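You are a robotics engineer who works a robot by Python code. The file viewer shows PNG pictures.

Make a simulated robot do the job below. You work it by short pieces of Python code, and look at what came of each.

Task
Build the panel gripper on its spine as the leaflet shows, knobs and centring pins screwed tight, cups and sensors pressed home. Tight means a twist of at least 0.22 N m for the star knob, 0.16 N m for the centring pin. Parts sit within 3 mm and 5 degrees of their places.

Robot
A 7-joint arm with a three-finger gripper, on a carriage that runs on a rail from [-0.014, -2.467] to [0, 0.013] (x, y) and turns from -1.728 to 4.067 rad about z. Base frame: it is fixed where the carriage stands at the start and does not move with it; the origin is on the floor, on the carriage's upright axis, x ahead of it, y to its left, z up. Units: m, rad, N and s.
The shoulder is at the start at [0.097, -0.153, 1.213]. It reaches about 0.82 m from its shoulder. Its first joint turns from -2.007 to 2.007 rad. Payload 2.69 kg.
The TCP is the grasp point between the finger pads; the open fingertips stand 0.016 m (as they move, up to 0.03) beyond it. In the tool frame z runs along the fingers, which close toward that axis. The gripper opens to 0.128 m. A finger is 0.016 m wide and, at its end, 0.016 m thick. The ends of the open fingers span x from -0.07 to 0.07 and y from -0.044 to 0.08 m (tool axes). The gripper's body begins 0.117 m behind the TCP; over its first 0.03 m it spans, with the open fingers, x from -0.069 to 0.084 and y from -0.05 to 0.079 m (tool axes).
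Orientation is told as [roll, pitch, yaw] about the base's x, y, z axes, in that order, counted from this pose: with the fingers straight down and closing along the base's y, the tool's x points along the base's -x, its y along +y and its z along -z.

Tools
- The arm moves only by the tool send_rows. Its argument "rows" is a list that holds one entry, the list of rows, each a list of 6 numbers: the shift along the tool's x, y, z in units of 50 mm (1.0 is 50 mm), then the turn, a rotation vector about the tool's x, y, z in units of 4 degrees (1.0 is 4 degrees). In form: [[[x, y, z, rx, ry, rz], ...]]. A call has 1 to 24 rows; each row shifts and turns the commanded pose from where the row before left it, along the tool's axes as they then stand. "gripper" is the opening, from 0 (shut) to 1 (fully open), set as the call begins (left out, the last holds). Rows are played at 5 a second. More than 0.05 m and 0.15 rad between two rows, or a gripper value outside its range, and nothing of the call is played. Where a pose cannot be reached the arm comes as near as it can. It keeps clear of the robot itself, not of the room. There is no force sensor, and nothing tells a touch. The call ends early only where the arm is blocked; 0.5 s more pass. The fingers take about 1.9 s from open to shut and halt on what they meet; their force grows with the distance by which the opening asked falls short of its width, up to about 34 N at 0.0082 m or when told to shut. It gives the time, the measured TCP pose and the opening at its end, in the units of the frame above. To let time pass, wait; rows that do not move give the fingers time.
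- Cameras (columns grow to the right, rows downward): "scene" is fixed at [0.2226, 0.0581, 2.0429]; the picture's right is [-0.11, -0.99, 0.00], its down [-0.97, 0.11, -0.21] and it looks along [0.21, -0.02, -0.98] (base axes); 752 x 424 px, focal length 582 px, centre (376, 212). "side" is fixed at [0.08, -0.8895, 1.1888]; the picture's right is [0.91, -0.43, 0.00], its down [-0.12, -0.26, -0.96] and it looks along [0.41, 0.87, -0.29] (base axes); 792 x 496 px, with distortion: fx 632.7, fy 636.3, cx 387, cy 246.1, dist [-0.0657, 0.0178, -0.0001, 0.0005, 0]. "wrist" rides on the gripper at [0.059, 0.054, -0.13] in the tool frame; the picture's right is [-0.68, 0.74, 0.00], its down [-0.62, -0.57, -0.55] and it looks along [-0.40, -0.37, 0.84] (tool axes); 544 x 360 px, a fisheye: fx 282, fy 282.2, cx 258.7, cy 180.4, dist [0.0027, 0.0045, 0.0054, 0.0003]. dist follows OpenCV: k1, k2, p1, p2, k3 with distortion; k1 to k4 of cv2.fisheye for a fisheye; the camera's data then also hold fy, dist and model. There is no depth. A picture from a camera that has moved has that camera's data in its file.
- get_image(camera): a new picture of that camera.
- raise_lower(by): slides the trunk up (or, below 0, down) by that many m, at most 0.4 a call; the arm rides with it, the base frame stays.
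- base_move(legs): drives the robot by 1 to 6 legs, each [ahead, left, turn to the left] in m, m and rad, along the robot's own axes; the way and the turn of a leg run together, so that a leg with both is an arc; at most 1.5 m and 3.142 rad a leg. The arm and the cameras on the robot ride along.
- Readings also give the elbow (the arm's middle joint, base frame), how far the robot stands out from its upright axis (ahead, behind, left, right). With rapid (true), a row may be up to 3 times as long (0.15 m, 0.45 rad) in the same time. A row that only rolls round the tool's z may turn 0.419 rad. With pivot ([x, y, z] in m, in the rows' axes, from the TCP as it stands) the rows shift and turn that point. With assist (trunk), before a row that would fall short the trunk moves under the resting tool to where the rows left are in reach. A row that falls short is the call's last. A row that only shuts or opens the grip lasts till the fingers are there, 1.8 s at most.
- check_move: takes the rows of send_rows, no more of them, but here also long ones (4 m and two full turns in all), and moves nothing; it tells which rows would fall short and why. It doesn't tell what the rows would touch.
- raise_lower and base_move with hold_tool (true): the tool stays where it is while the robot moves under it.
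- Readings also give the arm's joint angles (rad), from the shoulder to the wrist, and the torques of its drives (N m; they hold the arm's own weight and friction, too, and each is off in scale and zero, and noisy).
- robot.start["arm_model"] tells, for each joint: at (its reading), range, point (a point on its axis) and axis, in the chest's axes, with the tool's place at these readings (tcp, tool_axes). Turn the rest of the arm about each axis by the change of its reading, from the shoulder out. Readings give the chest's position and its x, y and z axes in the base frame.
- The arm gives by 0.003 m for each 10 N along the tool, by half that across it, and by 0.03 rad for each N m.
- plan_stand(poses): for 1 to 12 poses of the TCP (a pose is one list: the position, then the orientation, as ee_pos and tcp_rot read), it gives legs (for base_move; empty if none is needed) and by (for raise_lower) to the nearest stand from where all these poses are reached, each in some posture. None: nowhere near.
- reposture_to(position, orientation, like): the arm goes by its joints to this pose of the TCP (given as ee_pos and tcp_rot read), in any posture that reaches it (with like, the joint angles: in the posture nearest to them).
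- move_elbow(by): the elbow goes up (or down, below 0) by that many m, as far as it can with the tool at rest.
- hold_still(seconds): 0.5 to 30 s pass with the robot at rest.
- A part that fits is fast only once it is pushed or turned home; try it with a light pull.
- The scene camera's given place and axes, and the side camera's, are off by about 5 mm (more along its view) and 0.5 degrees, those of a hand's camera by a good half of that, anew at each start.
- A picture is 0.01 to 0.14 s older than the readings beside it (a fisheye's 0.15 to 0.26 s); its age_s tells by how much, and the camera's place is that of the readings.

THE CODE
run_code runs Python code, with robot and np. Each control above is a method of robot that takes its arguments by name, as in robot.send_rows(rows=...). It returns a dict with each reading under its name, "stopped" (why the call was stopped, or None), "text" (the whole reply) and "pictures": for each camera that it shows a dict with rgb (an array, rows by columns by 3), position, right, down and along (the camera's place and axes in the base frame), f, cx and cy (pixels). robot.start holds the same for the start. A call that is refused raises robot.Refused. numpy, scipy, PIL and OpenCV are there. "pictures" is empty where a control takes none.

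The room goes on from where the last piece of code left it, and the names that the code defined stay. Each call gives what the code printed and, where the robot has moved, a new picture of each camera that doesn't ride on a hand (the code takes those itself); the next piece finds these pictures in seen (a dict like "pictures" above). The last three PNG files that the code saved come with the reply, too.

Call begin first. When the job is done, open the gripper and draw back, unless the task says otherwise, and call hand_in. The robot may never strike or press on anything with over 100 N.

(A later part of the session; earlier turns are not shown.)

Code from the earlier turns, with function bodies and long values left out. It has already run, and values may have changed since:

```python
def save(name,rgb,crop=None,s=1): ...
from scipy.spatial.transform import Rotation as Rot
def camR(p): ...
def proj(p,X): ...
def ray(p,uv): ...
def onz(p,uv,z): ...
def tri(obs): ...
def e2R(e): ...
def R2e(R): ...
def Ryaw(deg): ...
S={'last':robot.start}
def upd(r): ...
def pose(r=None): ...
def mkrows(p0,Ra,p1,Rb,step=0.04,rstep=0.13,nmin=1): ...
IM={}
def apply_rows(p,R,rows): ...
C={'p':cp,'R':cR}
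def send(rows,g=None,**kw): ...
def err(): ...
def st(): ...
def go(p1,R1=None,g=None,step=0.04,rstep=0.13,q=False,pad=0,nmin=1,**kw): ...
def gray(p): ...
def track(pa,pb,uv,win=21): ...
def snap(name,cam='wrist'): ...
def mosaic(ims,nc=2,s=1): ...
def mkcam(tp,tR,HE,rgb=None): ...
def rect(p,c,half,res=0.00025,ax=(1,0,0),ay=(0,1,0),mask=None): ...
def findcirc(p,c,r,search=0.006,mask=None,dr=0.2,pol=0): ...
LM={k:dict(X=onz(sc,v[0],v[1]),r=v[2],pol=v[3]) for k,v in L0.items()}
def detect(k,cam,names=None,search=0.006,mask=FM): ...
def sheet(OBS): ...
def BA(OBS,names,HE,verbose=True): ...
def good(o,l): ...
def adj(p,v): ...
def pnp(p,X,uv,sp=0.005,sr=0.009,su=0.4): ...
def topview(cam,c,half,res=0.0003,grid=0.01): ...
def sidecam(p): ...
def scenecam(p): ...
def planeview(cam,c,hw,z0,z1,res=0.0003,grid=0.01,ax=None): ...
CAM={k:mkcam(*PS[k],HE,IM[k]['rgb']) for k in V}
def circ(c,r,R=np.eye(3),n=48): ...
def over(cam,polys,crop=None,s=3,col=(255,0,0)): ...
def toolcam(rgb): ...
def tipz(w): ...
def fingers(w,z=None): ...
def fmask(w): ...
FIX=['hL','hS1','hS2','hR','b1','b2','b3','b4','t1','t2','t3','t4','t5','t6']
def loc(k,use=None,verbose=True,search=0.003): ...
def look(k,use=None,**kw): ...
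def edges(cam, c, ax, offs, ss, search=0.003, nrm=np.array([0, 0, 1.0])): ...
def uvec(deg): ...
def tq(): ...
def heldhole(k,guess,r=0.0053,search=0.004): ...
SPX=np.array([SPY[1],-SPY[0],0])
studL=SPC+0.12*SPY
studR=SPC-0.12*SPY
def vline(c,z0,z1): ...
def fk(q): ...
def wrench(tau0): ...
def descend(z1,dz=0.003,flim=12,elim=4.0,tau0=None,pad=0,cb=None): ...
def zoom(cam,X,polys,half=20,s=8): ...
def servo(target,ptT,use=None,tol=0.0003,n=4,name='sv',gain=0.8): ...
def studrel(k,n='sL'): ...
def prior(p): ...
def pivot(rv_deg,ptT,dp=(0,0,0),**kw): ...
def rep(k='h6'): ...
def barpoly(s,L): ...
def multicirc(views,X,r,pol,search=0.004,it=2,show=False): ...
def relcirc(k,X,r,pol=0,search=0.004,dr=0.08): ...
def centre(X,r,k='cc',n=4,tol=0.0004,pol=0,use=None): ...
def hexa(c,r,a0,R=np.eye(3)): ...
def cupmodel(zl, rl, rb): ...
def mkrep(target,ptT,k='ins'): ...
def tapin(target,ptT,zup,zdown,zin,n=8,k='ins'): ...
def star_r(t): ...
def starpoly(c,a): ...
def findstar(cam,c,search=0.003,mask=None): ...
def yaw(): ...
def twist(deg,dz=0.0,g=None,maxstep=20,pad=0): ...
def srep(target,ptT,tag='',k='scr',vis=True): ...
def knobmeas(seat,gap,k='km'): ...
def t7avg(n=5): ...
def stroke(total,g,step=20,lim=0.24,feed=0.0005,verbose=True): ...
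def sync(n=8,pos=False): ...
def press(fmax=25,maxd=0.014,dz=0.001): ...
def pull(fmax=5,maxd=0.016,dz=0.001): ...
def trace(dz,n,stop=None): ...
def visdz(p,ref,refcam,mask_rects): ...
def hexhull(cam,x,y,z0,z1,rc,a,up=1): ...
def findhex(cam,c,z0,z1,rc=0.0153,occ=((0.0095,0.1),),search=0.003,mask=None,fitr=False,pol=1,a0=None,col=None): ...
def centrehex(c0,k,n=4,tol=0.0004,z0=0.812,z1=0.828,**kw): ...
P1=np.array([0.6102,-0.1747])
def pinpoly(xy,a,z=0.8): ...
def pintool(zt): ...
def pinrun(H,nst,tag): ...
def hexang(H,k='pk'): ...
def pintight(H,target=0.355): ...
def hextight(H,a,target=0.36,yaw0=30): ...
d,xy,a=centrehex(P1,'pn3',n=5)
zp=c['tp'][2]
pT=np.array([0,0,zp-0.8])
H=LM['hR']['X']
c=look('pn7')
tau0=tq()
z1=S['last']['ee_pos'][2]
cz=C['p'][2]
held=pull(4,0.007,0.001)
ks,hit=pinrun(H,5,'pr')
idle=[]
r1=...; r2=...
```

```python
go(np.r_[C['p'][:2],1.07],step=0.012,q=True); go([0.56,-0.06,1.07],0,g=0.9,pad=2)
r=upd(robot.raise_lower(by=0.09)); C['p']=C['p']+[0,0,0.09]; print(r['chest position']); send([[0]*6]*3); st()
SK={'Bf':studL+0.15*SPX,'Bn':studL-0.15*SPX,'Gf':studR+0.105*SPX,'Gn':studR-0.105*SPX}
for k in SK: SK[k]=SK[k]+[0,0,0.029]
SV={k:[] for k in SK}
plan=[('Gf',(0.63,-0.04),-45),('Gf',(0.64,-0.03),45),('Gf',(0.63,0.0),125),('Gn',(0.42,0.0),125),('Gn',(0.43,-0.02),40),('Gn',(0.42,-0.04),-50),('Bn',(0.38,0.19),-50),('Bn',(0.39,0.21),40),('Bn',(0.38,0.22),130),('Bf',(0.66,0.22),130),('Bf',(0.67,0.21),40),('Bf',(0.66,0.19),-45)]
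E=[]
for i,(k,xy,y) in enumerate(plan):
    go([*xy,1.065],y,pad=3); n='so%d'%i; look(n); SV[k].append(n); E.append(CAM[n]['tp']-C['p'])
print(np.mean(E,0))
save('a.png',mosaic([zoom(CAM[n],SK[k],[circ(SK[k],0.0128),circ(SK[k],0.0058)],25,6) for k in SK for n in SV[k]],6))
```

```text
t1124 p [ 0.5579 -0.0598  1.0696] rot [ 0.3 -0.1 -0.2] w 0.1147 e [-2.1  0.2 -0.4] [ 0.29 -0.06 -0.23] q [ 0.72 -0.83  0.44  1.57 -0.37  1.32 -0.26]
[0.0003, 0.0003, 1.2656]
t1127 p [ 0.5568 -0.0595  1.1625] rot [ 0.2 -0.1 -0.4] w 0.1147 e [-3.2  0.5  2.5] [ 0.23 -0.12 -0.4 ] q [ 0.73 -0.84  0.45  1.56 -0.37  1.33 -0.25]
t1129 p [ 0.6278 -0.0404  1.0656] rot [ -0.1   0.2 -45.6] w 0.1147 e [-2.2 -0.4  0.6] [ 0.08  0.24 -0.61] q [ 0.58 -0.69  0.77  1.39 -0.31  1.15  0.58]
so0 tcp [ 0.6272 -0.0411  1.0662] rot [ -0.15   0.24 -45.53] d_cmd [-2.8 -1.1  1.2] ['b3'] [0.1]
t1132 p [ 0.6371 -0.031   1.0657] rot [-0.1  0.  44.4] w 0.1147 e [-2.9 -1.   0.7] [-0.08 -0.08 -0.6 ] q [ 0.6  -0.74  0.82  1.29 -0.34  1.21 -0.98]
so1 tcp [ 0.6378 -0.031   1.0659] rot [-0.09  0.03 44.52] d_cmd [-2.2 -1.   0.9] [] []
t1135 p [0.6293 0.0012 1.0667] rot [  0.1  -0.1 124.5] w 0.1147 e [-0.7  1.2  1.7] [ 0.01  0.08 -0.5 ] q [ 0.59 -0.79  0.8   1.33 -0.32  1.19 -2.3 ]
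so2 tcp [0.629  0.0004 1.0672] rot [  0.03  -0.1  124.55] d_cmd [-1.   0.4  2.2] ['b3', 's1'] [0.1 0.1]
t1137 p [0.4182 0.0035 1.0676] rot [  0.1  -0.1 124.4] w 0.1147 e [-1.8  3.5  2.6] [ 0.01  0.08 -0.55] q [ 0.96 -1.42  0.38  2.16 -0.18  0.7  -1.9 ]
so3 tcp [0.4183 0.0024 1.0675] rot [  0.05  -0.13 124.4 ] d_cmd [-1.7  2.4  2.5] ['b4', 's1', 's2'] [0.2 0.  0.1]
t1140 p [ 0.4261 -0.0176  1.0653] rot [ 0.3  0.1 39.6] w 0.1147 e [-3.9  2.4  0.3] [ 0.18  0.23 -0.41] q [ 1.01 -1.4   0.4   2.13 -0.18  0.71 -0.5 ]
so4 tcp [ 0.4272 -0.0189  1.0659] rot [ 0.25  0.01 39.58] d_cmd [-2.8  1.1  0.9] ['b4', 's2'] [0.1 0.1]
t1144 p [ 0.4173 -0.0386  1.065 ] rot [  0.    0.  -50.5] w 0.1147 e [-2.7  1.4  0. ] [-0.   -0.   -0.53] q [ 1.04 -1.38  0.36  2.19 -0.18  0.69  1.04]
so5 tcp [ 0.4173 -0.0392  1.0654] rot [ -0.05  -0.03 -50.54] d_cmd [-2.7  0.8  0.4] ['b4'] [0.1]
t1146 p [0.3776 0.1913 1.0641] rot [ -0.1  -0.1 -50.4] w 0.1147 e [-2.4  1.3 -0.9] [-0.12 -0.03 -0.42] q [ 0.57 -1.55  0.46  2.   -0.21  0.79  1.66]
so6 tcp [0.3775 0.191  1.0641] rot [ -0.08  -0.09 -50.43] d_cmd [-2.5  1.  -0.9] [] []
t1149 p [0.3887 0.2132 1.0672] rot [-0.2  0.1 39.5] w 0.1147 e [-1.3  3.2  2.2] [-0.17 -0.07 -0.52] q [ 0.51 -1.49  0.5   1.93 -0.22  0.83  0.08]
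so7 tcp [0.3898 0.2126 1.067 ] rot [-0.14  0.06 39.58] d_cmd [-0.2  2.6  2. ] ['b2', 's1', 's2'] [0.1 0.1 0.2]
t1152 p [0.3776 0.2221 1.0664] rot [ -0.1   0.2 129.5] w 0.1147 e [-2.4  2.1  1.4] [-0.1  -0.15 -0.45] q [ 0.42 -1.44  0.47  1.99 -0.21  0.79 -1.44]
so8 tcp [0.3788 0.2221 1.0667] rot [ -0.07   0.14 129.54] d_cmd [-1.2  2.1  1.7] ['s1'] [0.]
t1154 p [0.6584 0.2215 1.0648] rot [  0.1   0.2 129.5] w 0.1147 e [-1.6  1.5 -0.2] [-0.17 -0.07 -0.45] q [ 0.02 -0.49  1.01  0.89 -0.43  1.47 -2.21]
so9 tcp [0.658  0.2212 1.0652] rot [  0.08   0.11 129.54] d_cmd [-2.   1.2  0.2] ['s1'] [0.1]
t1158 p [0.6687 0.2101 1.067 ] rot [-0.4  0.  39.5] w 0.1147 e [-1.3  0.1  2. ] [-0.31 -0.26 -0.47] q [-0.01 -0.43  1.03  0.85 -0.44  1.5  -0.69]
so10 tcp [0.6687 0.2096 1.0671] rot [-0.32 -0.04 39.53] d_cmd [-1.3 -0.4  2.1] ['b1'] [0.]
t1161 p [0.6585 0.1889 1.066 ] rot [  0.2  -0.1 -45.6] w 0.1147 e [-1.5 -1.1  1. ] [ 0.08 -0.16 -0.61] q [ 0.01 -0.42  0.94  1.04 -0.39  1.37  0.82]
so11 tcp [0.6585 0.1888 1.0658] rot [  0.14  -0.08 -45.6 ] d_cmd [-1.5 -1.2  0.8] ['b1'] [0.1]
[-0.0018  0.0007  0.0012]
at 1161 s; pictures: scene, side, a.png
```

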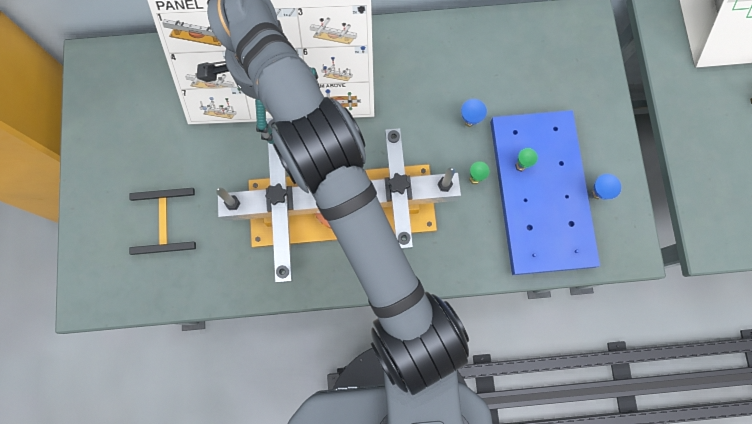

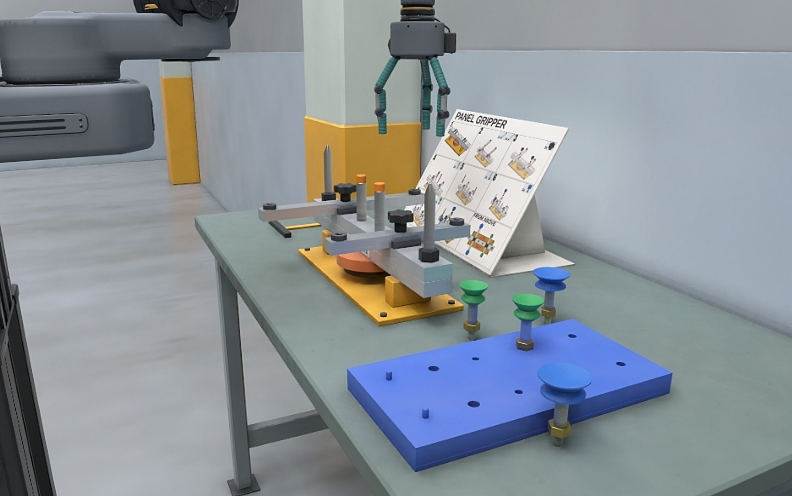

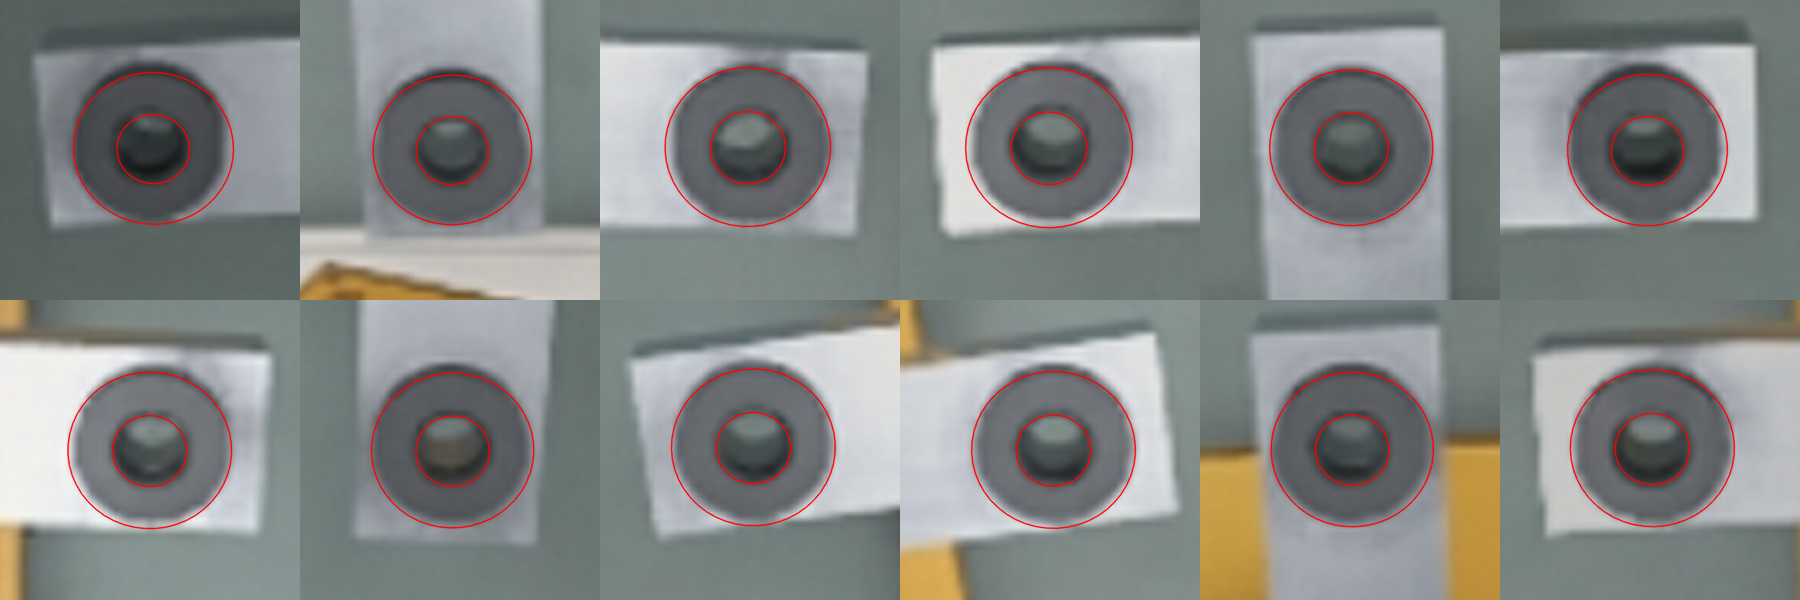

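```python
C['p']=C['p']+[-0.0018,0.0007,0.0012]; C['R']=Rot.from_rotvec([0,0,-np.radians(0.45)]).as_matrix()@C['R']
for k in SK:
    Xs=[]
    for n in SV[k]:
        o=findcirc(CAM[n],np.r_[SK[k][:2],0.9242],0.0124,0.002,CAM[n]['mask'],dr=0.05,pol=1); Xs.append(o['X']); print(k,((o['X']-SK[k])*1000).round(2),round(o['r']*1000,2),round(o['rms'],2))
    LM[k]=dict(X=np.mean(Xs,0),r=0.0123,pol=1); SK[k]=np.r_[LM[k]['X'][:2],0.928]
print(SK)
B1=LM['B1']['X']; print(B1)
go([0.66,0.1,1.08],0,q=True); go([B1[0],B1[1],1.06],0,g=0.62,pad=1); go([B1[0],B1[1],0.96],step=0.02,pad=2)
d=centre(B1,0.027,'c1',n=3,tol=0.0008)
assert d is not None
go(np.r_[C['p'][:2],0.922],step=0.012,pad=2); d=centre(B1,0.027,'c2',n=3,tol=0.0008)
save('a.png',mosaic([over(CAM[k],[circ(B1,0.027)],(100,40,420,320),2.5) for k in ['c1','c2']],2))
```

```text
Bf [ 0.88  0.03 -4.71] 13.12 0.4
Bf [ 0.94 -0.17 -4.71] 13.26 0.42
Bf [ 0.61 -0.28 -4.71] 12.84 0.27
Bn [ 0.35  0.25 -4.71] 12.84 0.25
Bn [ 0.92  0.12 -4.71] 13.01 0.26
Bn [ 0.3   0.18 -4.71] 13.13 0.39
Gf [ 0.38  0.03 -4.71] 12.9 0.27
Gf [ 0.05 -0.18 -4.71] 13.11 0.33
Gf [-0.02 -0.19 -4.71] 12.91 0.25
Gn [-0.08 -0.04 -4.71] 12.88 0.28
Gn [ 0.15 -0.37 -4.71] 13.06 0.34
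Gn [-0.09 -0.24 -4.71] 12.9 0.26
{'Bf': array([0.6725, 0.2179, 0.928 ]), 'Bn': array([0.3722, 0.2202, 0.928 ]), 'Gf': array([ 0.6252, -0.0218,  0.928 ]), 'Gn': array([ 0.415 , -0.0204,  0.928 ])}
[ 0.6811 -0.2012  0.8827]
t1165 p [ 0.6822 -0.2007  1.0621] rot [ 0.2 -0.2  0.1] w 0.0785 e [1.1 0.5 2.1] [ 0.17 -0.17  0.11] q [ 0.44 -0.17  1.04  0.83 -0.44  1.51 -0.72]
t1166 p [ 0.6806 -0.2003  0.9611] rot [ 0.1 -0.2  0.1] w 0.0785 e [-0.5  0.9  1.1] [ 0.06 -0.23  0.11] q [ 0.46 -0.18  1.2   0.92 -0.32  1.19 -0.6 ]
  centre d [-0.25  1.02] X [ 0.6812 -0.2008  0.8827] r 27.13 rms 0.18 frac 1.00 z 0.9609
  centre d [0.01 0.7 ] X [ 0.6811 -0.2008  0.8827] r 27.07 rms 0.22 frac 1.00 z 0.9606
t1168 p [ 0.6807 -0.2017  0.9221] rot [ 0.1 -0.2  0.1] w 0.0785 e [-0.2 -1.3  0.1] [ 0.06 -0.23  0.11] q [ 0.45 -0.18  1.29  0.89 -0.3   1.12 -0.58]
  centre d [0.38 0.51] X [ 0.6812 -0.2011  0.8827] r 27.06 rms 0.56 frac 1.00 z 0.9220
at 1169 s; pictures: scene, side, a.png
```

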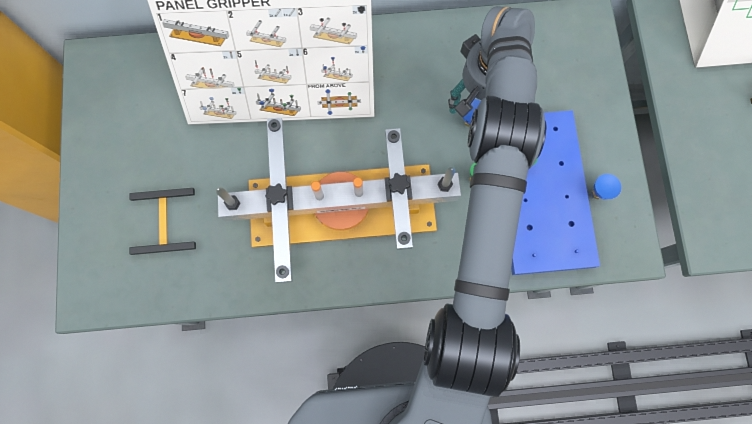

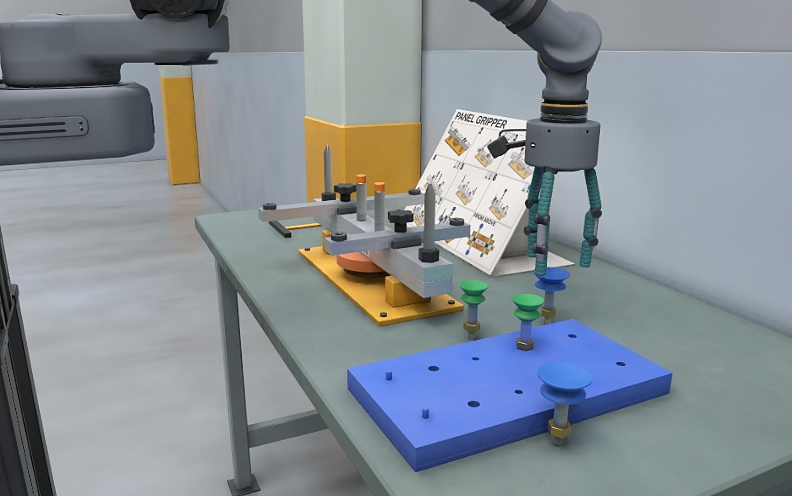

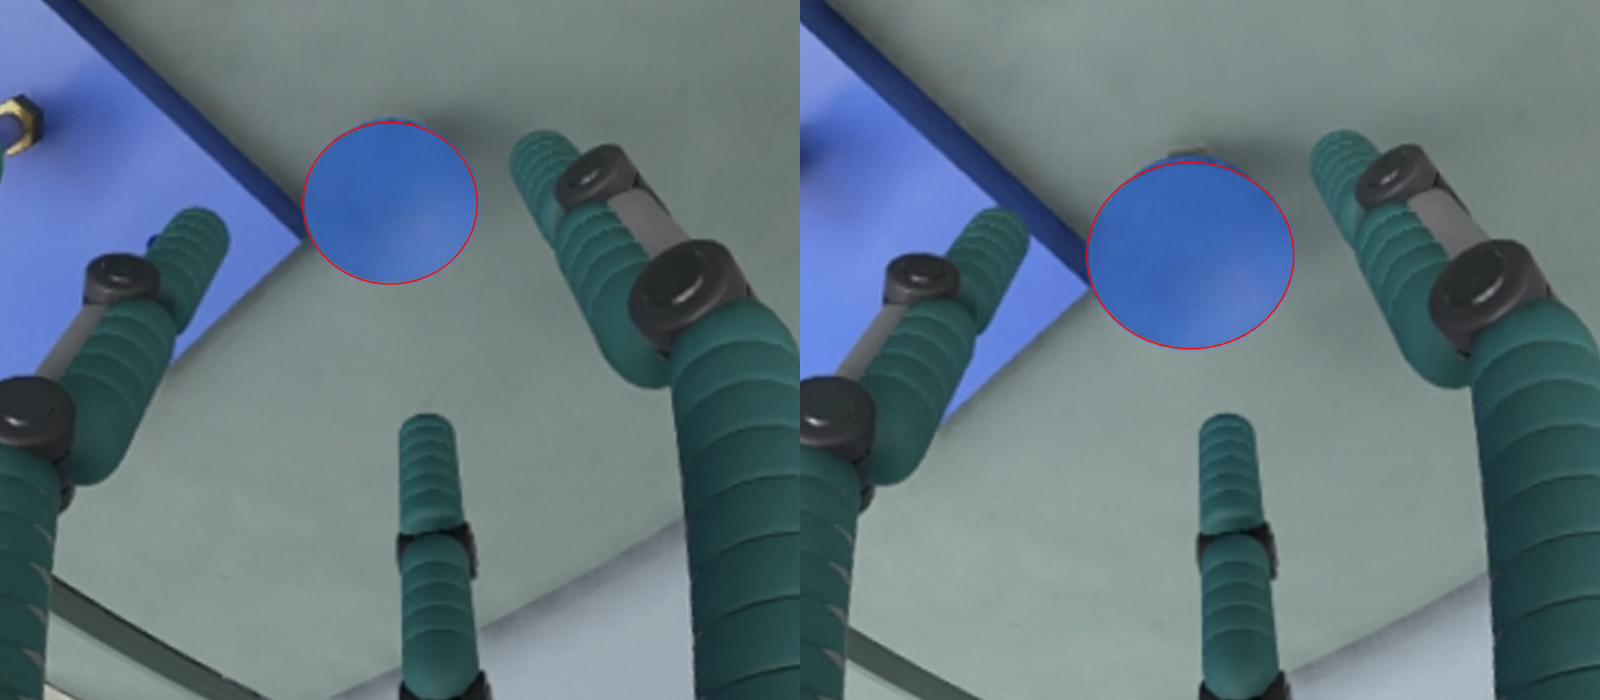

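```python
print(C, st() if callable(st) else None)
```

```text
t1168 p [ 0.6807 -0.2017  0.9221] rot [ 0.1 -0.2  0.1] w 0.0785 e [-0.2 -1.3  0.1] [ 0.06 -0.23  0.11] q [ 0.45 -0.18  1.29  0.89 -0.3   1.12 -0.58]
{'p': array([ 0.6809, -0.2004,  0.922 ]), 'R': array([[-1., -0., -0.],
       [ 0.,  1., -0.],
       [-0.,  0., -1.]])} None
at 1169 s; pictures: none, as the robot has not moved
```

```python
B1=LM['B1']['X'].copy(); print(B1, LM['B1'])
go(np.r_[C['p'][:2],0.889],step=0.008,pad=2)
d=centre(B1,0.027,'c3')
c=CAM['c3']
save('a',over(c,[circ(B1,0.027)],s=2))
```

```text
[ 0.6811 -0.2012  0.8827] {'X': array([ 0.6811, -0.2012,  0.8827]), 'r': 0.027081563441428706, 'pol': 0}
t1170 p [ 0.6806 -0.2006  0.8899] rot [ 0.1 -0.2  0.1] w 0.0785 e [-0.3 -0.2  0.9] [ 0.06 -0.23  0.11] q [ 0.43 -0.16  1.38  0.83 -0.29  1.09 -0.57]
  centre d [-0.72  0.18] X [ 0.6807 -0.2013  0.8827] r 27.09 rms 0.84 frac 0.92 z 0.8901
  centre d [ 1.18 -0.18] X [ 0.6813 -0.2011  0.8827] r 27.14 rms 0.81 frac 0.92 z 0.8894
  centre d [-0.6   0.05] X [ 0.6809 -0.201   0.8827] r 27.10 rms 0.85 frac 0.92 z 0.8896
  centre d [ 1.24 -0.27] X [ 0.6814 -0.2012  0.8827] r 27.16 rms 0.75 frac 0.92 z 0.8897
Traceback (most recent call last):
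  File "code88", line 5, in <module>
    save('a',over(c,[circ(B1,0.027)],s=2))
    ~~~~^^^^^^^^^^^^^^^^^^^^^^^^^^^^^^^^^^
  File "code1", line 12, in save
    Image.fromarray(im).save(name)
    ~~~~~~~~~~~~~~~~~~~~~~~~^^^^^^
ValueError: unknown file extension:
at 1172 s; pictures: scene, side
```

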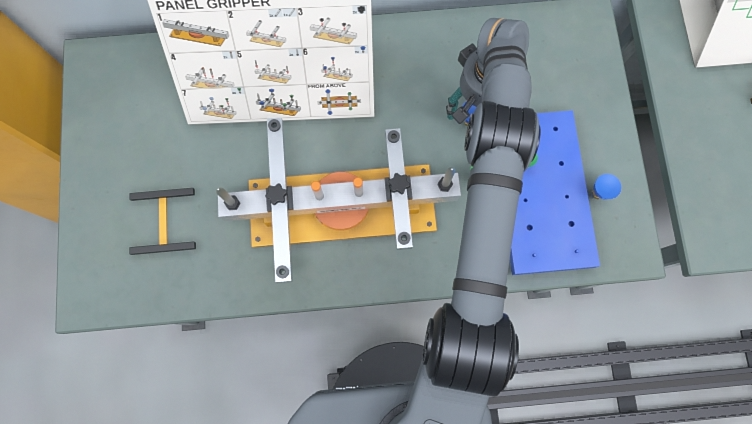

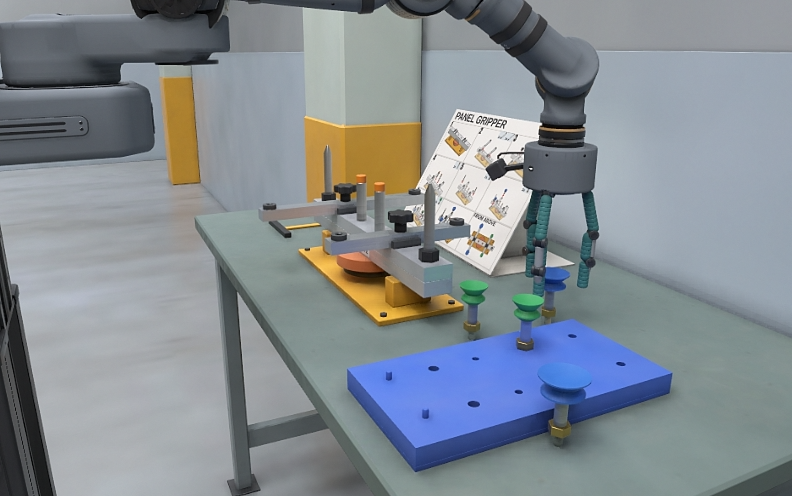

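```python
go(C['p']+[0.0004,0,0],q=True,pad=2)
d=centre(B1,0.027,'c3',n=1)
c=CAM['c3']
save('a.png',over(c,[circ(B1,0.027)],s=2))
```

```text
centre d [-0.48  1.25] X [ 0.681  -0.2012  0.8827] r 27.09 rms 0.82 frac 0.92 z 0.8898
at 1173 s; pictures: scene, side, a.png
```

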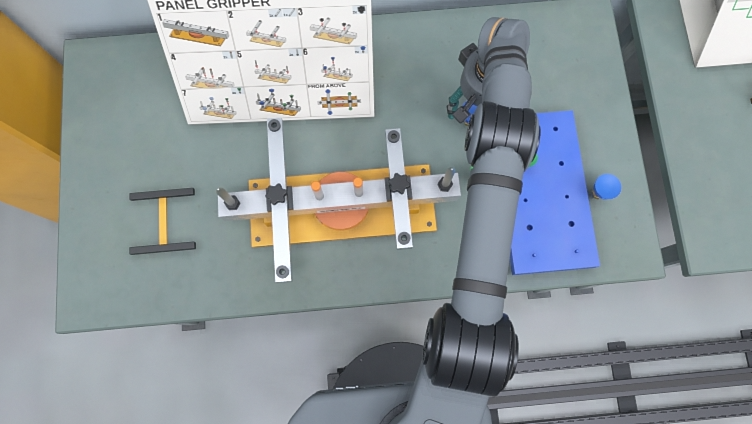

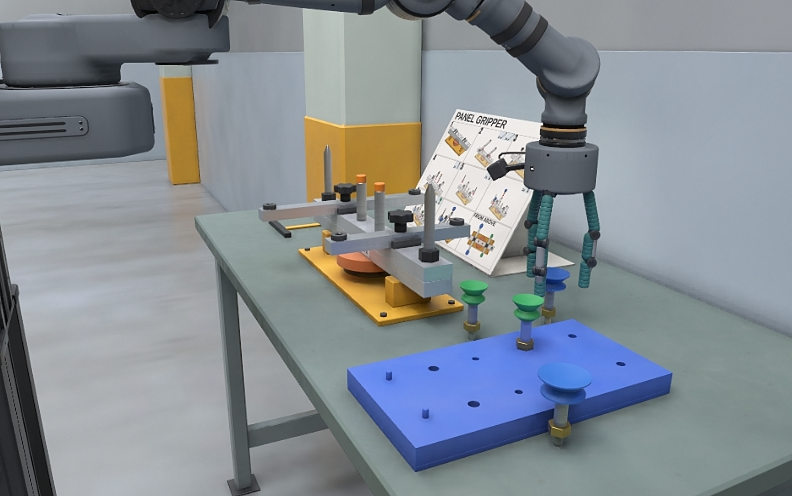

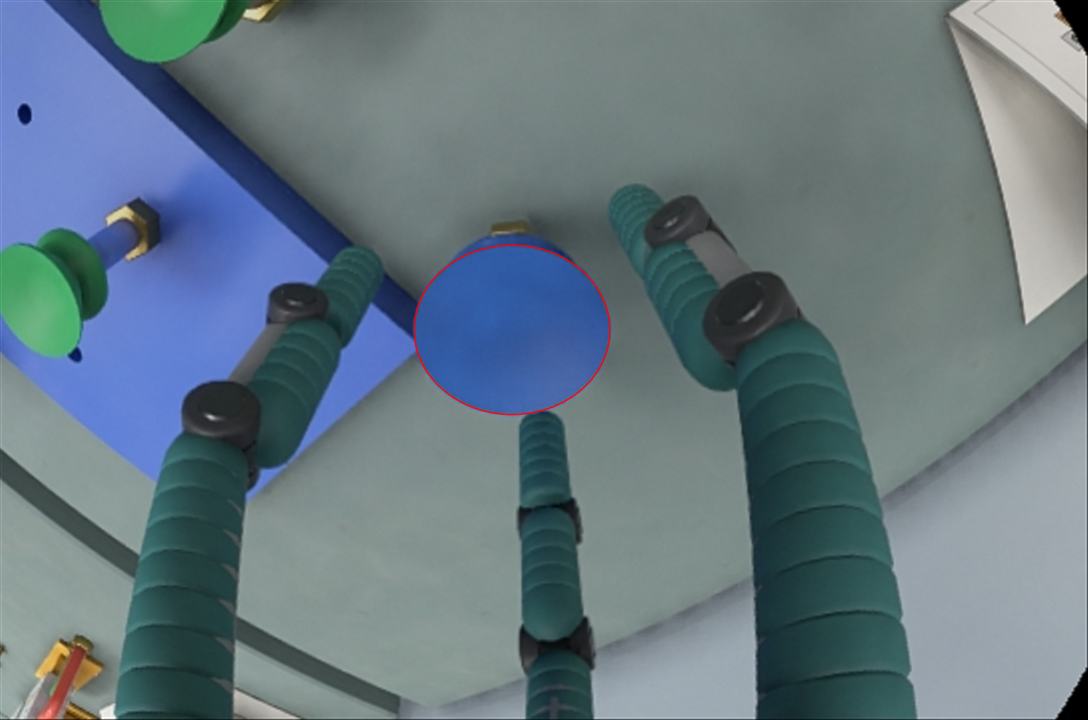

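```python
go(C['p']+[0.0,0.0004,0],q=True,pad=2)
d=centre(B1,0.027,'c3',n=1)
for g in (0.49,0.45,0.42,0.39,0.32):
    send([[0]*6]*3,g); print(g,S['last']['grip_width'])
c=look('g1'); zg=c['tp'][2]; print(c['tp'],zg)
ptT=np.array([0,0,zg-0.800])
go(C['p']+[0,0,0.03],step=0.008,pad=1)
c2=look('g2')
save('a.png',np.hstack([over(toolcam(c['rgb']),cupmodel(zg-0.8827,0.027,0.022),crop=(140,60,380,300),s=3),over(toolcam(c2['rgb']),cupmodel(zg-0.8827,0.027,0.022),crop=(140,60,380,300),s=3)]))
```

```text
centre d [0.18 0.55] X [ 0.6815 -0.2006  0.8827] r 27.18 rms 0.82 frac 0.92 z 0.8899
0.49 0.0628
0.45 0.0583
0.42 0.0539
0.39 0.0509
0.32 0.0501
g1 tcp [ 0.681  -0.2017  0.8899] rot [ 0.01 -0.17  0.12] d_cmd [-0.2 -1.8  0.9] ['t5'] [0.]
[ 0.681  -0.2017  0.8899] 0.889900671877071
t1180 p [ 0.6827 -0.1996  0.9205] rot [ 0.2 -0.2  0.1] w 0.0501 e [1.5 0.4 1.5] [ 0.17 -0.17  0.11] q [ 0.48 -0.21  1.29  0.87 -0.31  1.14 -0.58]
g2 tcp [ 0.6822 -0.2015  0.9204] rot [ 0.04 -0.07  0.1 ] d_cmd [ 1.  -1.5  1.4] ['t2', 't4', 't5'] [0.1 0.  0. ]
at 1180 s; pictures: scene, side, a.png
```

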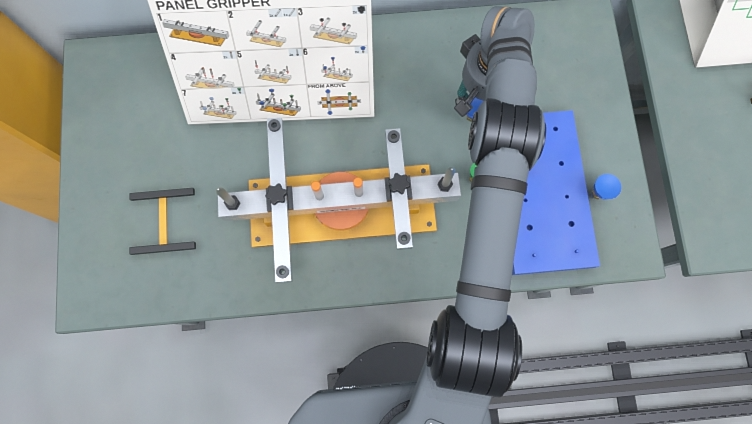

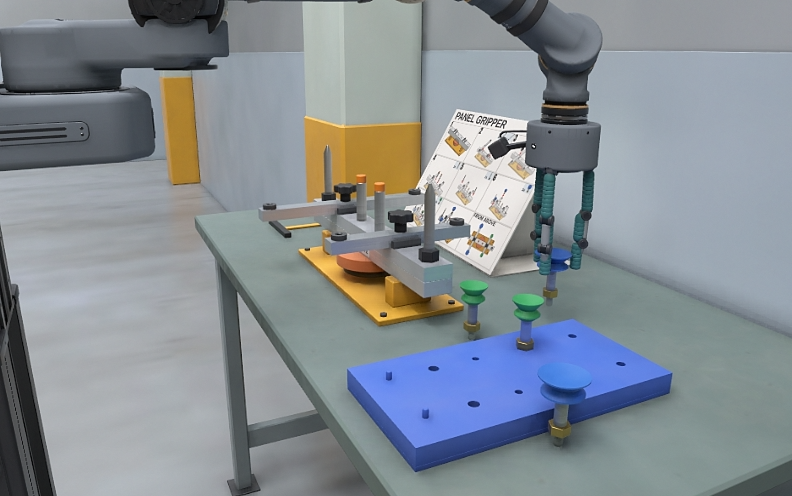

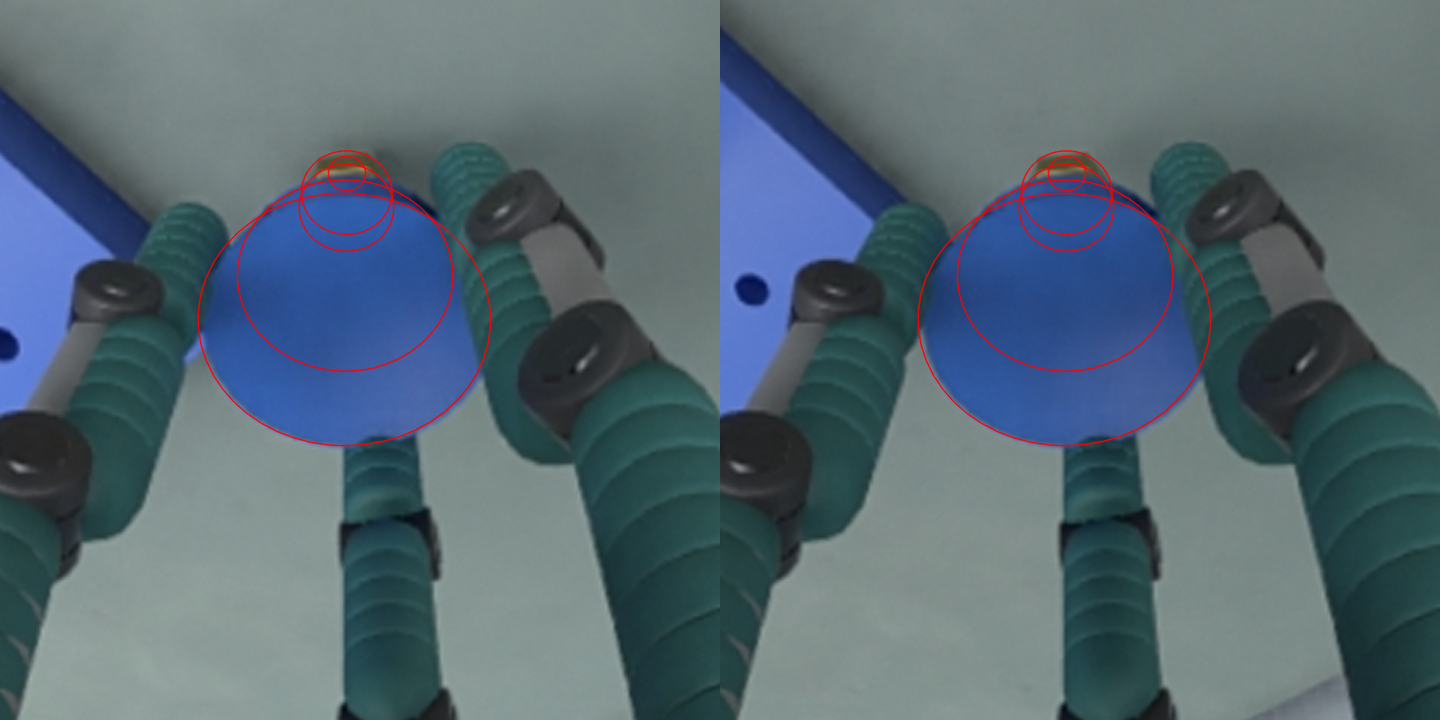

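```python
go([0.678,-0.2,1.08],step=0.03)
T=np.array(SK['Bf']); print(T)
rows=mkrows(C['p'],C['R'],np.r_[T[:2],1.08],Ryaw(0),0.04,0.13,1)
print(robot.check_move(rows=[rows])['text'][:600])
go(np.r_[T[:2],1.08],0,step=0.035,pad=2)
c=look('s1')
save('a.png',over(c,[circ(np.r_[T[:2],0.928],0.0056),circ(np.r_[T[:2],0.9242],0.013)],s=2))
```

```text
t1182 p [ 0.6784 -0.1996  1.0778] rot [ 0.2 -0.2  0.1] w 0.0501 e [ 0.4  0.4 -2.2] [ 0.17 -0.17  0.11] q [ 0.45 -0.18  1.    0.84 -0.45  1.55 -0.73]
[0.6725 0.2179 0.928 ]
every row is in reach
t1185 p [0.6715 0.2186 1.08  ] rot [ 0.1 -0.2  0.1] w 0.0501 e [-1.   0.7 -0. ] [ 0.06 -0.23  0.11] q [-0.11 -0.3   1.02  0.79 -0.47  1.58 -0.06]
s1 tcp [0.673  0.2172 1.0799] rot [ 0.05 -0.14  0.1 ] d_cmd [ 0.6 -0.7 -0.1] ['s2'] [0.1]
at 1185 s; pictures: scene, side, a.png
```

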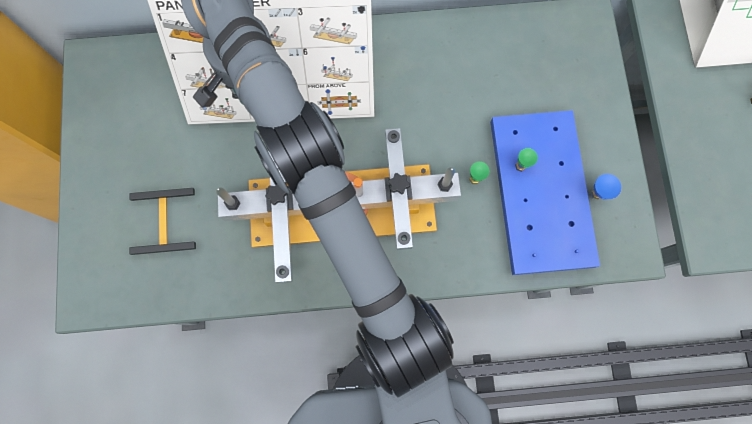

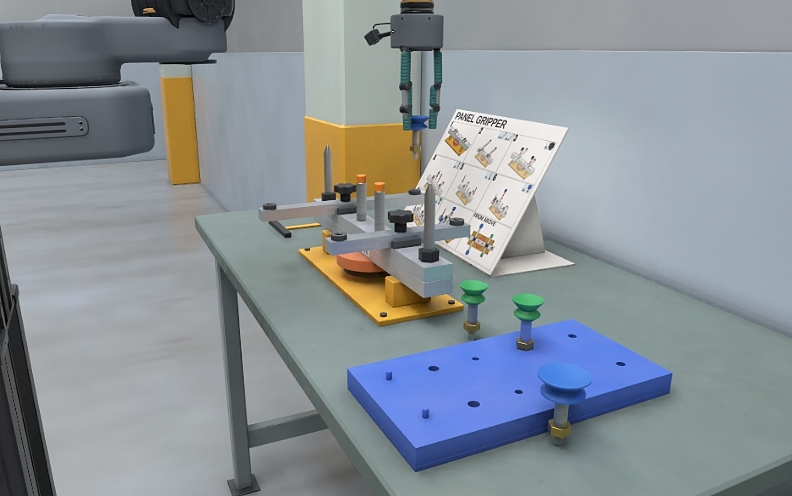

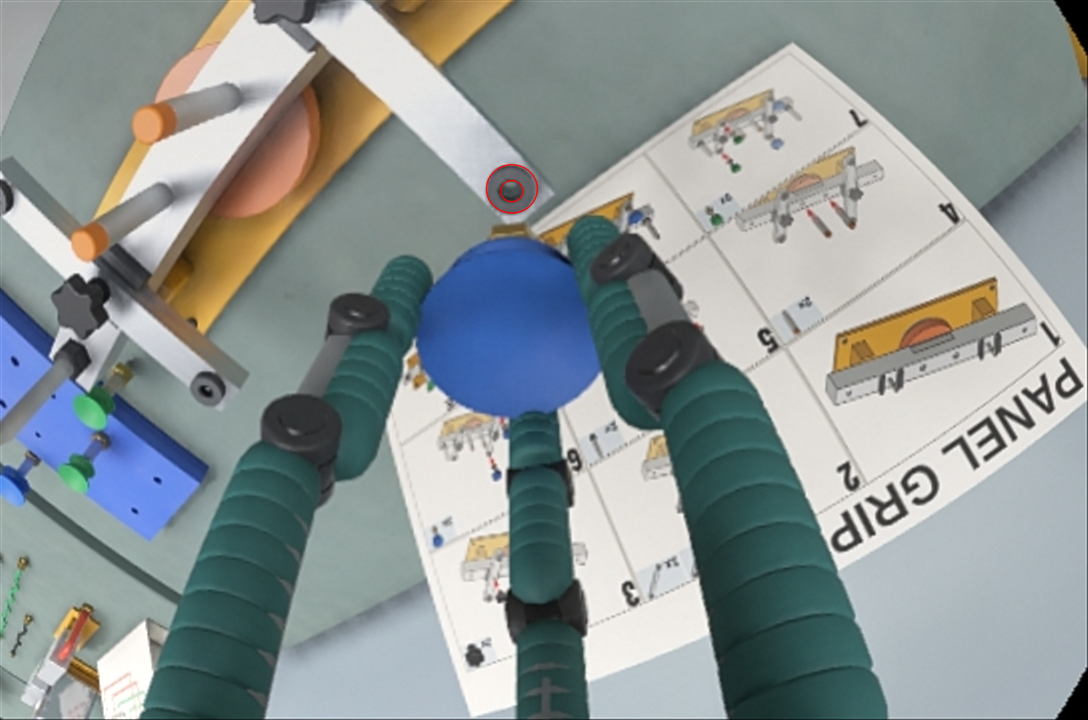

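```python
print(FIX); print({k:(LM[k]['X'].round(4),round(LM[k]['r'],4),LM[k]['pol']) for k in LM})
for z in (1.08,1.065,1.055):
    go(np.r_[C['p'][:2],z],q=True,pad=2)
    k='s%d'%(z*1000); c=look(k)
    o=findcirc(c,np.r_[T[:2],0.9242],0.013,mask=c['mask']); 
    if o: print(o['X'],o['r'],o['rms'],o['frac'])
    o=findcirc(c,np.r_[T[:2],0.928],0.0056,search=0.002,mask=c['mask']); 
    if o: print(o['X'],o['r'],o['rms'],o['frac'])
sc=sidecam(snap('sd','side') or IM['sd']) if False else None
snap('sd','side'); sc=sidecam(IM['sd'])
P=[ (c['tR']@np.array(p).T).T+c['tp'] for p in cupmodel(zg-0.8827,0.027,0.022)]
uv=proj(sc,c['tp']+c['tR']@ptT)[0]; cr=(int(uv[0])-40,int(uv[1])-70,int(uv[0])+40,int(uv[1])+40)
save('b.png',np.hstack([over(sc,[],crop=cr,s=7),over(sc,P+[circ(np.r_[T[:2],0.928],0.0123)],crop=cr,s=7)]))
save('a.png',over(c,[circ(np.r_[T[:2],0.928],0.0056),circ(np.r_[T[:2],0.9242],0.013)],s=2))
```

```text
['b1', 'b2', 'b3', 'b4', 't1', 't2', 't4', 't5', 't6', 's1', 's2']
{'hL': (array([0.5223, 0.3141, 0.9001]), 0.0046, 1), 'hS1': (array([0.5212, 0.1391, 0.8999]), 0.0065, 1), 'hS2': (array([0.5206, 0.059 , 0.8998]), 0.0064, 1), 'hR': (array([ 0.5194, -0.1159,  0.8998]), 0.0045, 1), 'b1': (array([0.582 , 0.2837, 0.812 ]), 0.0059, 1), 'b2': (array([0.4621, 0.2844, 0.8127]), 0.0059, 1), 'b3': (array([ 0.5796, -0.0864,  0.8122]), 0.0059, 1), 'b4': (array([ 0.4597, -0.0856,  0.8121]), 0.0058, 1), 't1': (array([ 0.6432, -0.2968,  0.8283]), 0.0054, 1), 't2': (array([ 0.6425, -0.3866,  0.8287]), 0.0055, 1), 't3': (array([ 0.5633, -0.2962,  0.8286]), 0.0054, 1), 't4': (array([ 0.5627, -0.3861,  0.8287]), 0.0054, 1), 't5': (array([ 0.4882, -0.2957,  0.8287]), 0.0042, 1), 't6': (array([ 0.4876, -0.3857,  0.8287]), 0.0042, 1), 'sA': (array([ 0.4282, -0.2953,  0.911 ]), 0.0088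, 0), 'sB': (array([ 0.4276, -0.3852,  0.911 ]), 0.0089, 0), 'B1': (array([ 0.6811, -0.2012,  0.8827]), 0.0271, 0), 'B2': (array([ 0.4893, -0.4548,  0.8827]), 0.027, 0), 'G1': (array([ 0.548 , -0.195 ,  0.8829]), 0.0199, 0), 'G2': (array([ 0.4332, -0.0095,  0.8826]), 0.0199, 0), 'LC': (array([0.4705, 0.3595, 0.8207]), 0.0052, 1), 'SC': (array([0.4919, 0.5722, 0.8261]), 0.0054, 1), 'L1': (array([0.6079, 0.4055, 0.828 ]), 0.0105, 0), 'L2': (array([0.324 , 0.3147, 0.828 ]), 0.0105, 0), 'S1': (array([0.572 , 0.5075, 0.843 ]), 0.0105, 0), 'S2': (array([0.4069, 0.6364, 0.828 ]), 0.0105, 0), 'sL': (array([0.5217, 0.2191, 0.9339]), 0.003, -1), 'sR': (array([ 0.52  , -0.0209,  0.9339]), 0.003, -1), 's1': (array([0.5212, 0.1391, 0.9827]), 0.0088, 0), 's2': (array([0.5209, 0.0589, 0.9828]), 0.0088, 0), 'Bf': (array([0.6725, 0.2179, 0.9242]), 0.0123, 1), 'Bn': (array([0.3722, 0.2202, 0.9242]), 0.0123, 1), 'Gf': (array([ 0.6252, -0.0218,  0.9242]), 0.0123, 1), 'Gn': (array([ 0.415 , -0.0204,  0.9242]), 0.0123, 1)}
s1080 tcp [0.673  0.2169 1.0801] rot [ 0.05 -0.13  0.11] d_cmd [ 0.5 -1.   0.1] ['s2'] [0.1]
[0.6722 0.2175 0.9242] 0.013063748995652932 0.31586312393085647 1.0
[0.6719 0.2176 0.928 ] 0.005977600993181177 0.4962778367333944 1.0
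s1065 tcp [0.6724 0.217  1.0642] rot [ 0.06 -0.1   0.09] d_cmd [-0.1 -0.9 -0.8] ['s2'] [0.1]
[0.6725 0.2179 0.9242] 0.013080211845890607 0.2971962792821516 1.0
[0.6721 0.2179 0.928 ] 0.005901854047370707 0.5452943555225798 1.0
s1055 tcp [0.6728 0.2166 1.0547] rot [ 0.11 -0.14  0.09] d_cmd [ 0.3 -1.4 -0.3] ['s1', 's2'] [0. 0.]
[0.673  0.2178 0.9242] 0.01312731193432791 0.5008452510860731 1.0
[0.6725 0.2179 0.928 ] 0.005888773575243164 0.4399392174896764 1.0
at 1188 s; pictures: scene, side, b.png, a.png
```

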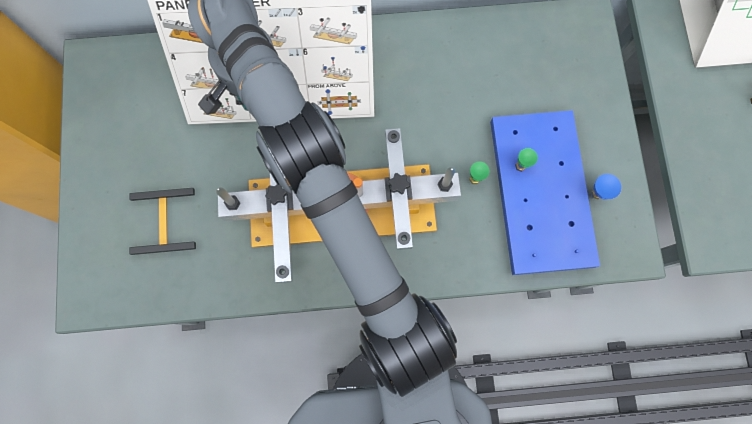

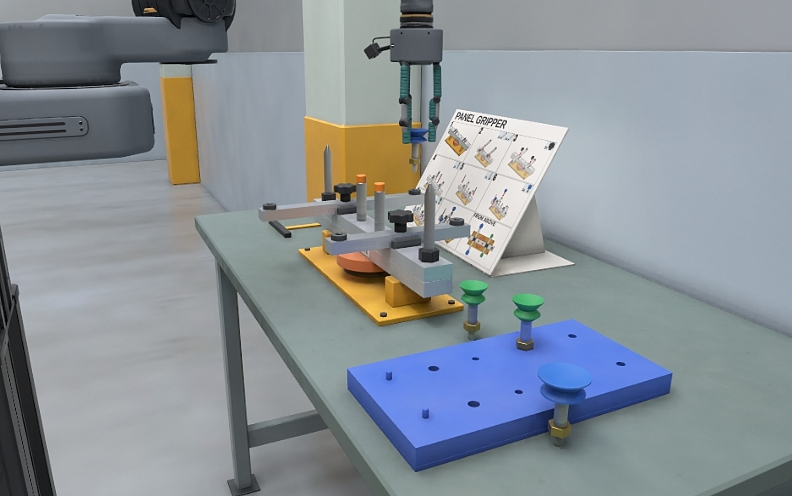

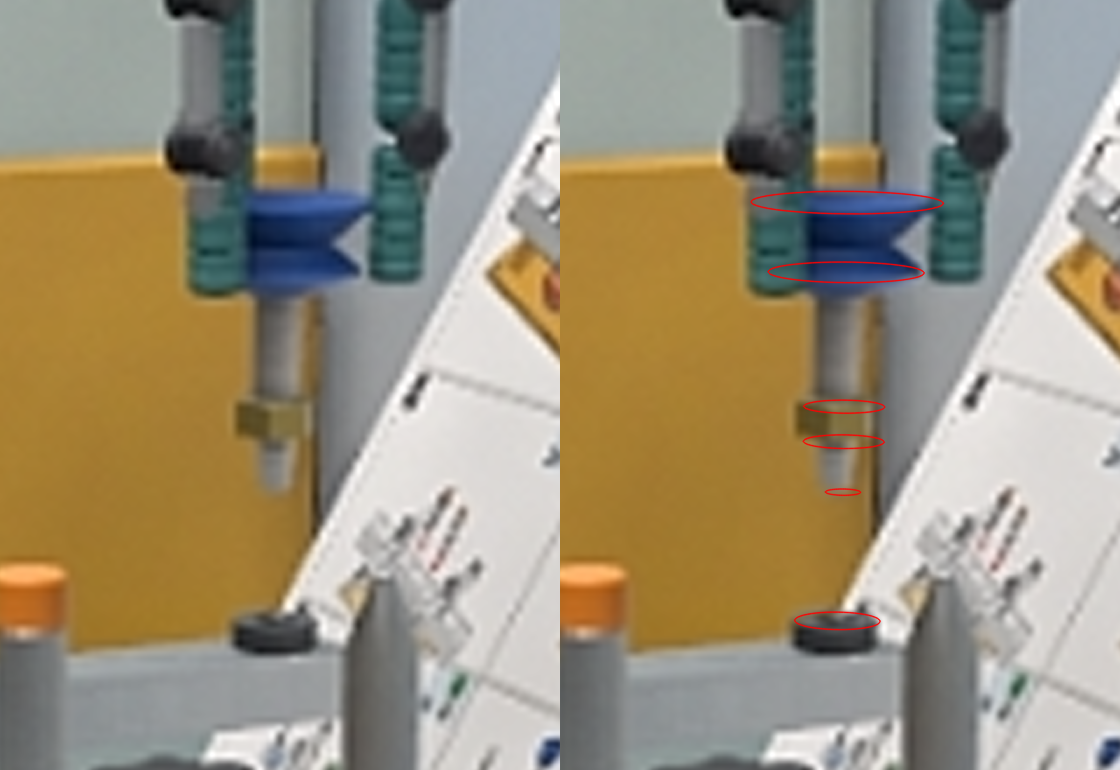

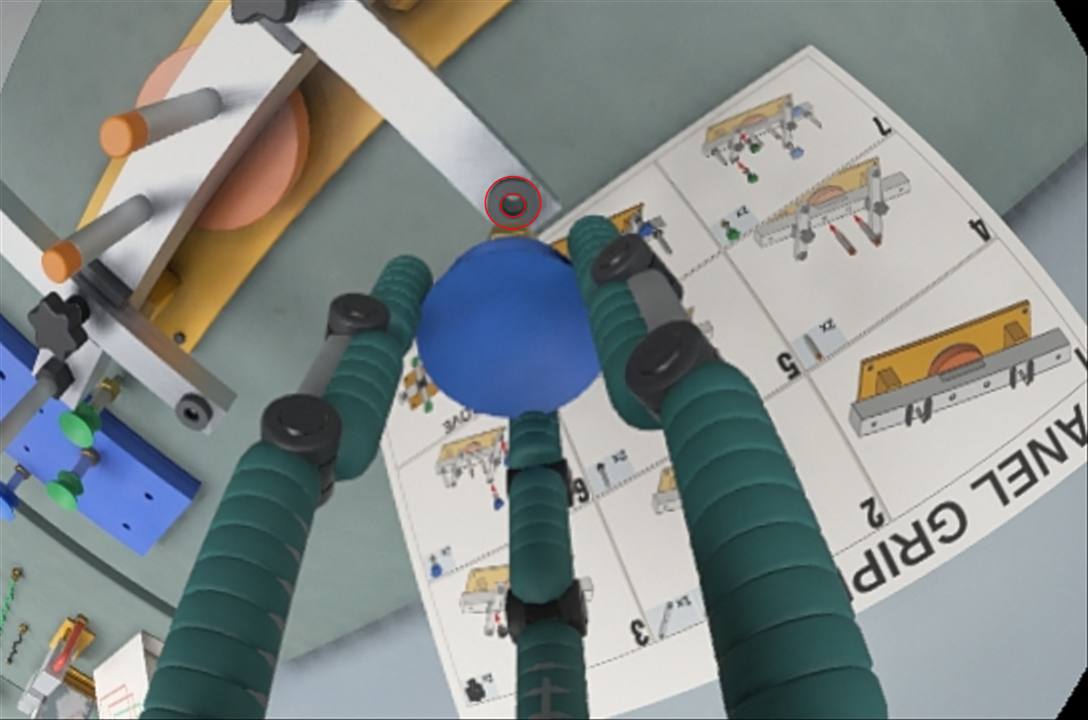

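```python
go(np.r_[C['p'][:2],1.135],step=0.03,q=True)
MP=np.array([0.40,-0.40,1.135])
print(robot.check_move(rows=[mkrows(C['p'],C['R'],MP,Ryaw(0),0.04,0.13,1)])['text'][:300])
go(MP,0,step=0.04,pad=1)
def hang(yaws,rl,rb,tag):
    out=[];D=[]
    for y in yaws:
        go(C['p'],y,q=True,pad=2)
        snap(tag+str(y),'side'); sc=sidecam(IM[tag+str(y)]); tp,tR=prior(IM[tag+str(y)])
        P=[(tR@np.array(p).T).T+tp for p in cupmodel(zg-0.8827,rl,rb)]
        uv=proj(sc,tp+tR@ptT)[0]; cr=(int(uv[0])-40,int(uv[1])-110,int(uv[0])+40,int(uv[1])+15)
        out.append(np.vstack([over(sc,[],crop=cr,s=4),over(sc,P,crop=cr,s=4)])); D.append((sc,tp,tR))
    save('b.png',np.hstack(out)); return D
D=hang([0,-60,-120,60,120],0.027,0.022,'h')
st()
```

```text
every row is in reach
t1193 p [ 0.4007 -0.4006  1.1327] rot [-0.1 -0.2  0.1] w 0.0501 e [ 0.7 -0.6 -2.3] [-0.06 -0.23  0.11] q [ 1.11 -0.34  0.46  1.66 -0.32  1.19 -1.1 ]
t1207 p [ 0.401  -0.4004  1.138 ] rot [ -0.3  -0.4 127.1] w 0.0501 e [ 1.  -0.4  3. ] [ 0.52 -0.06  7.08] q [-0.38  1.55  1.1   0.38 -0.69  2.06  2.2 ]
at 1207 s; pictures: scene, side, b.png
```

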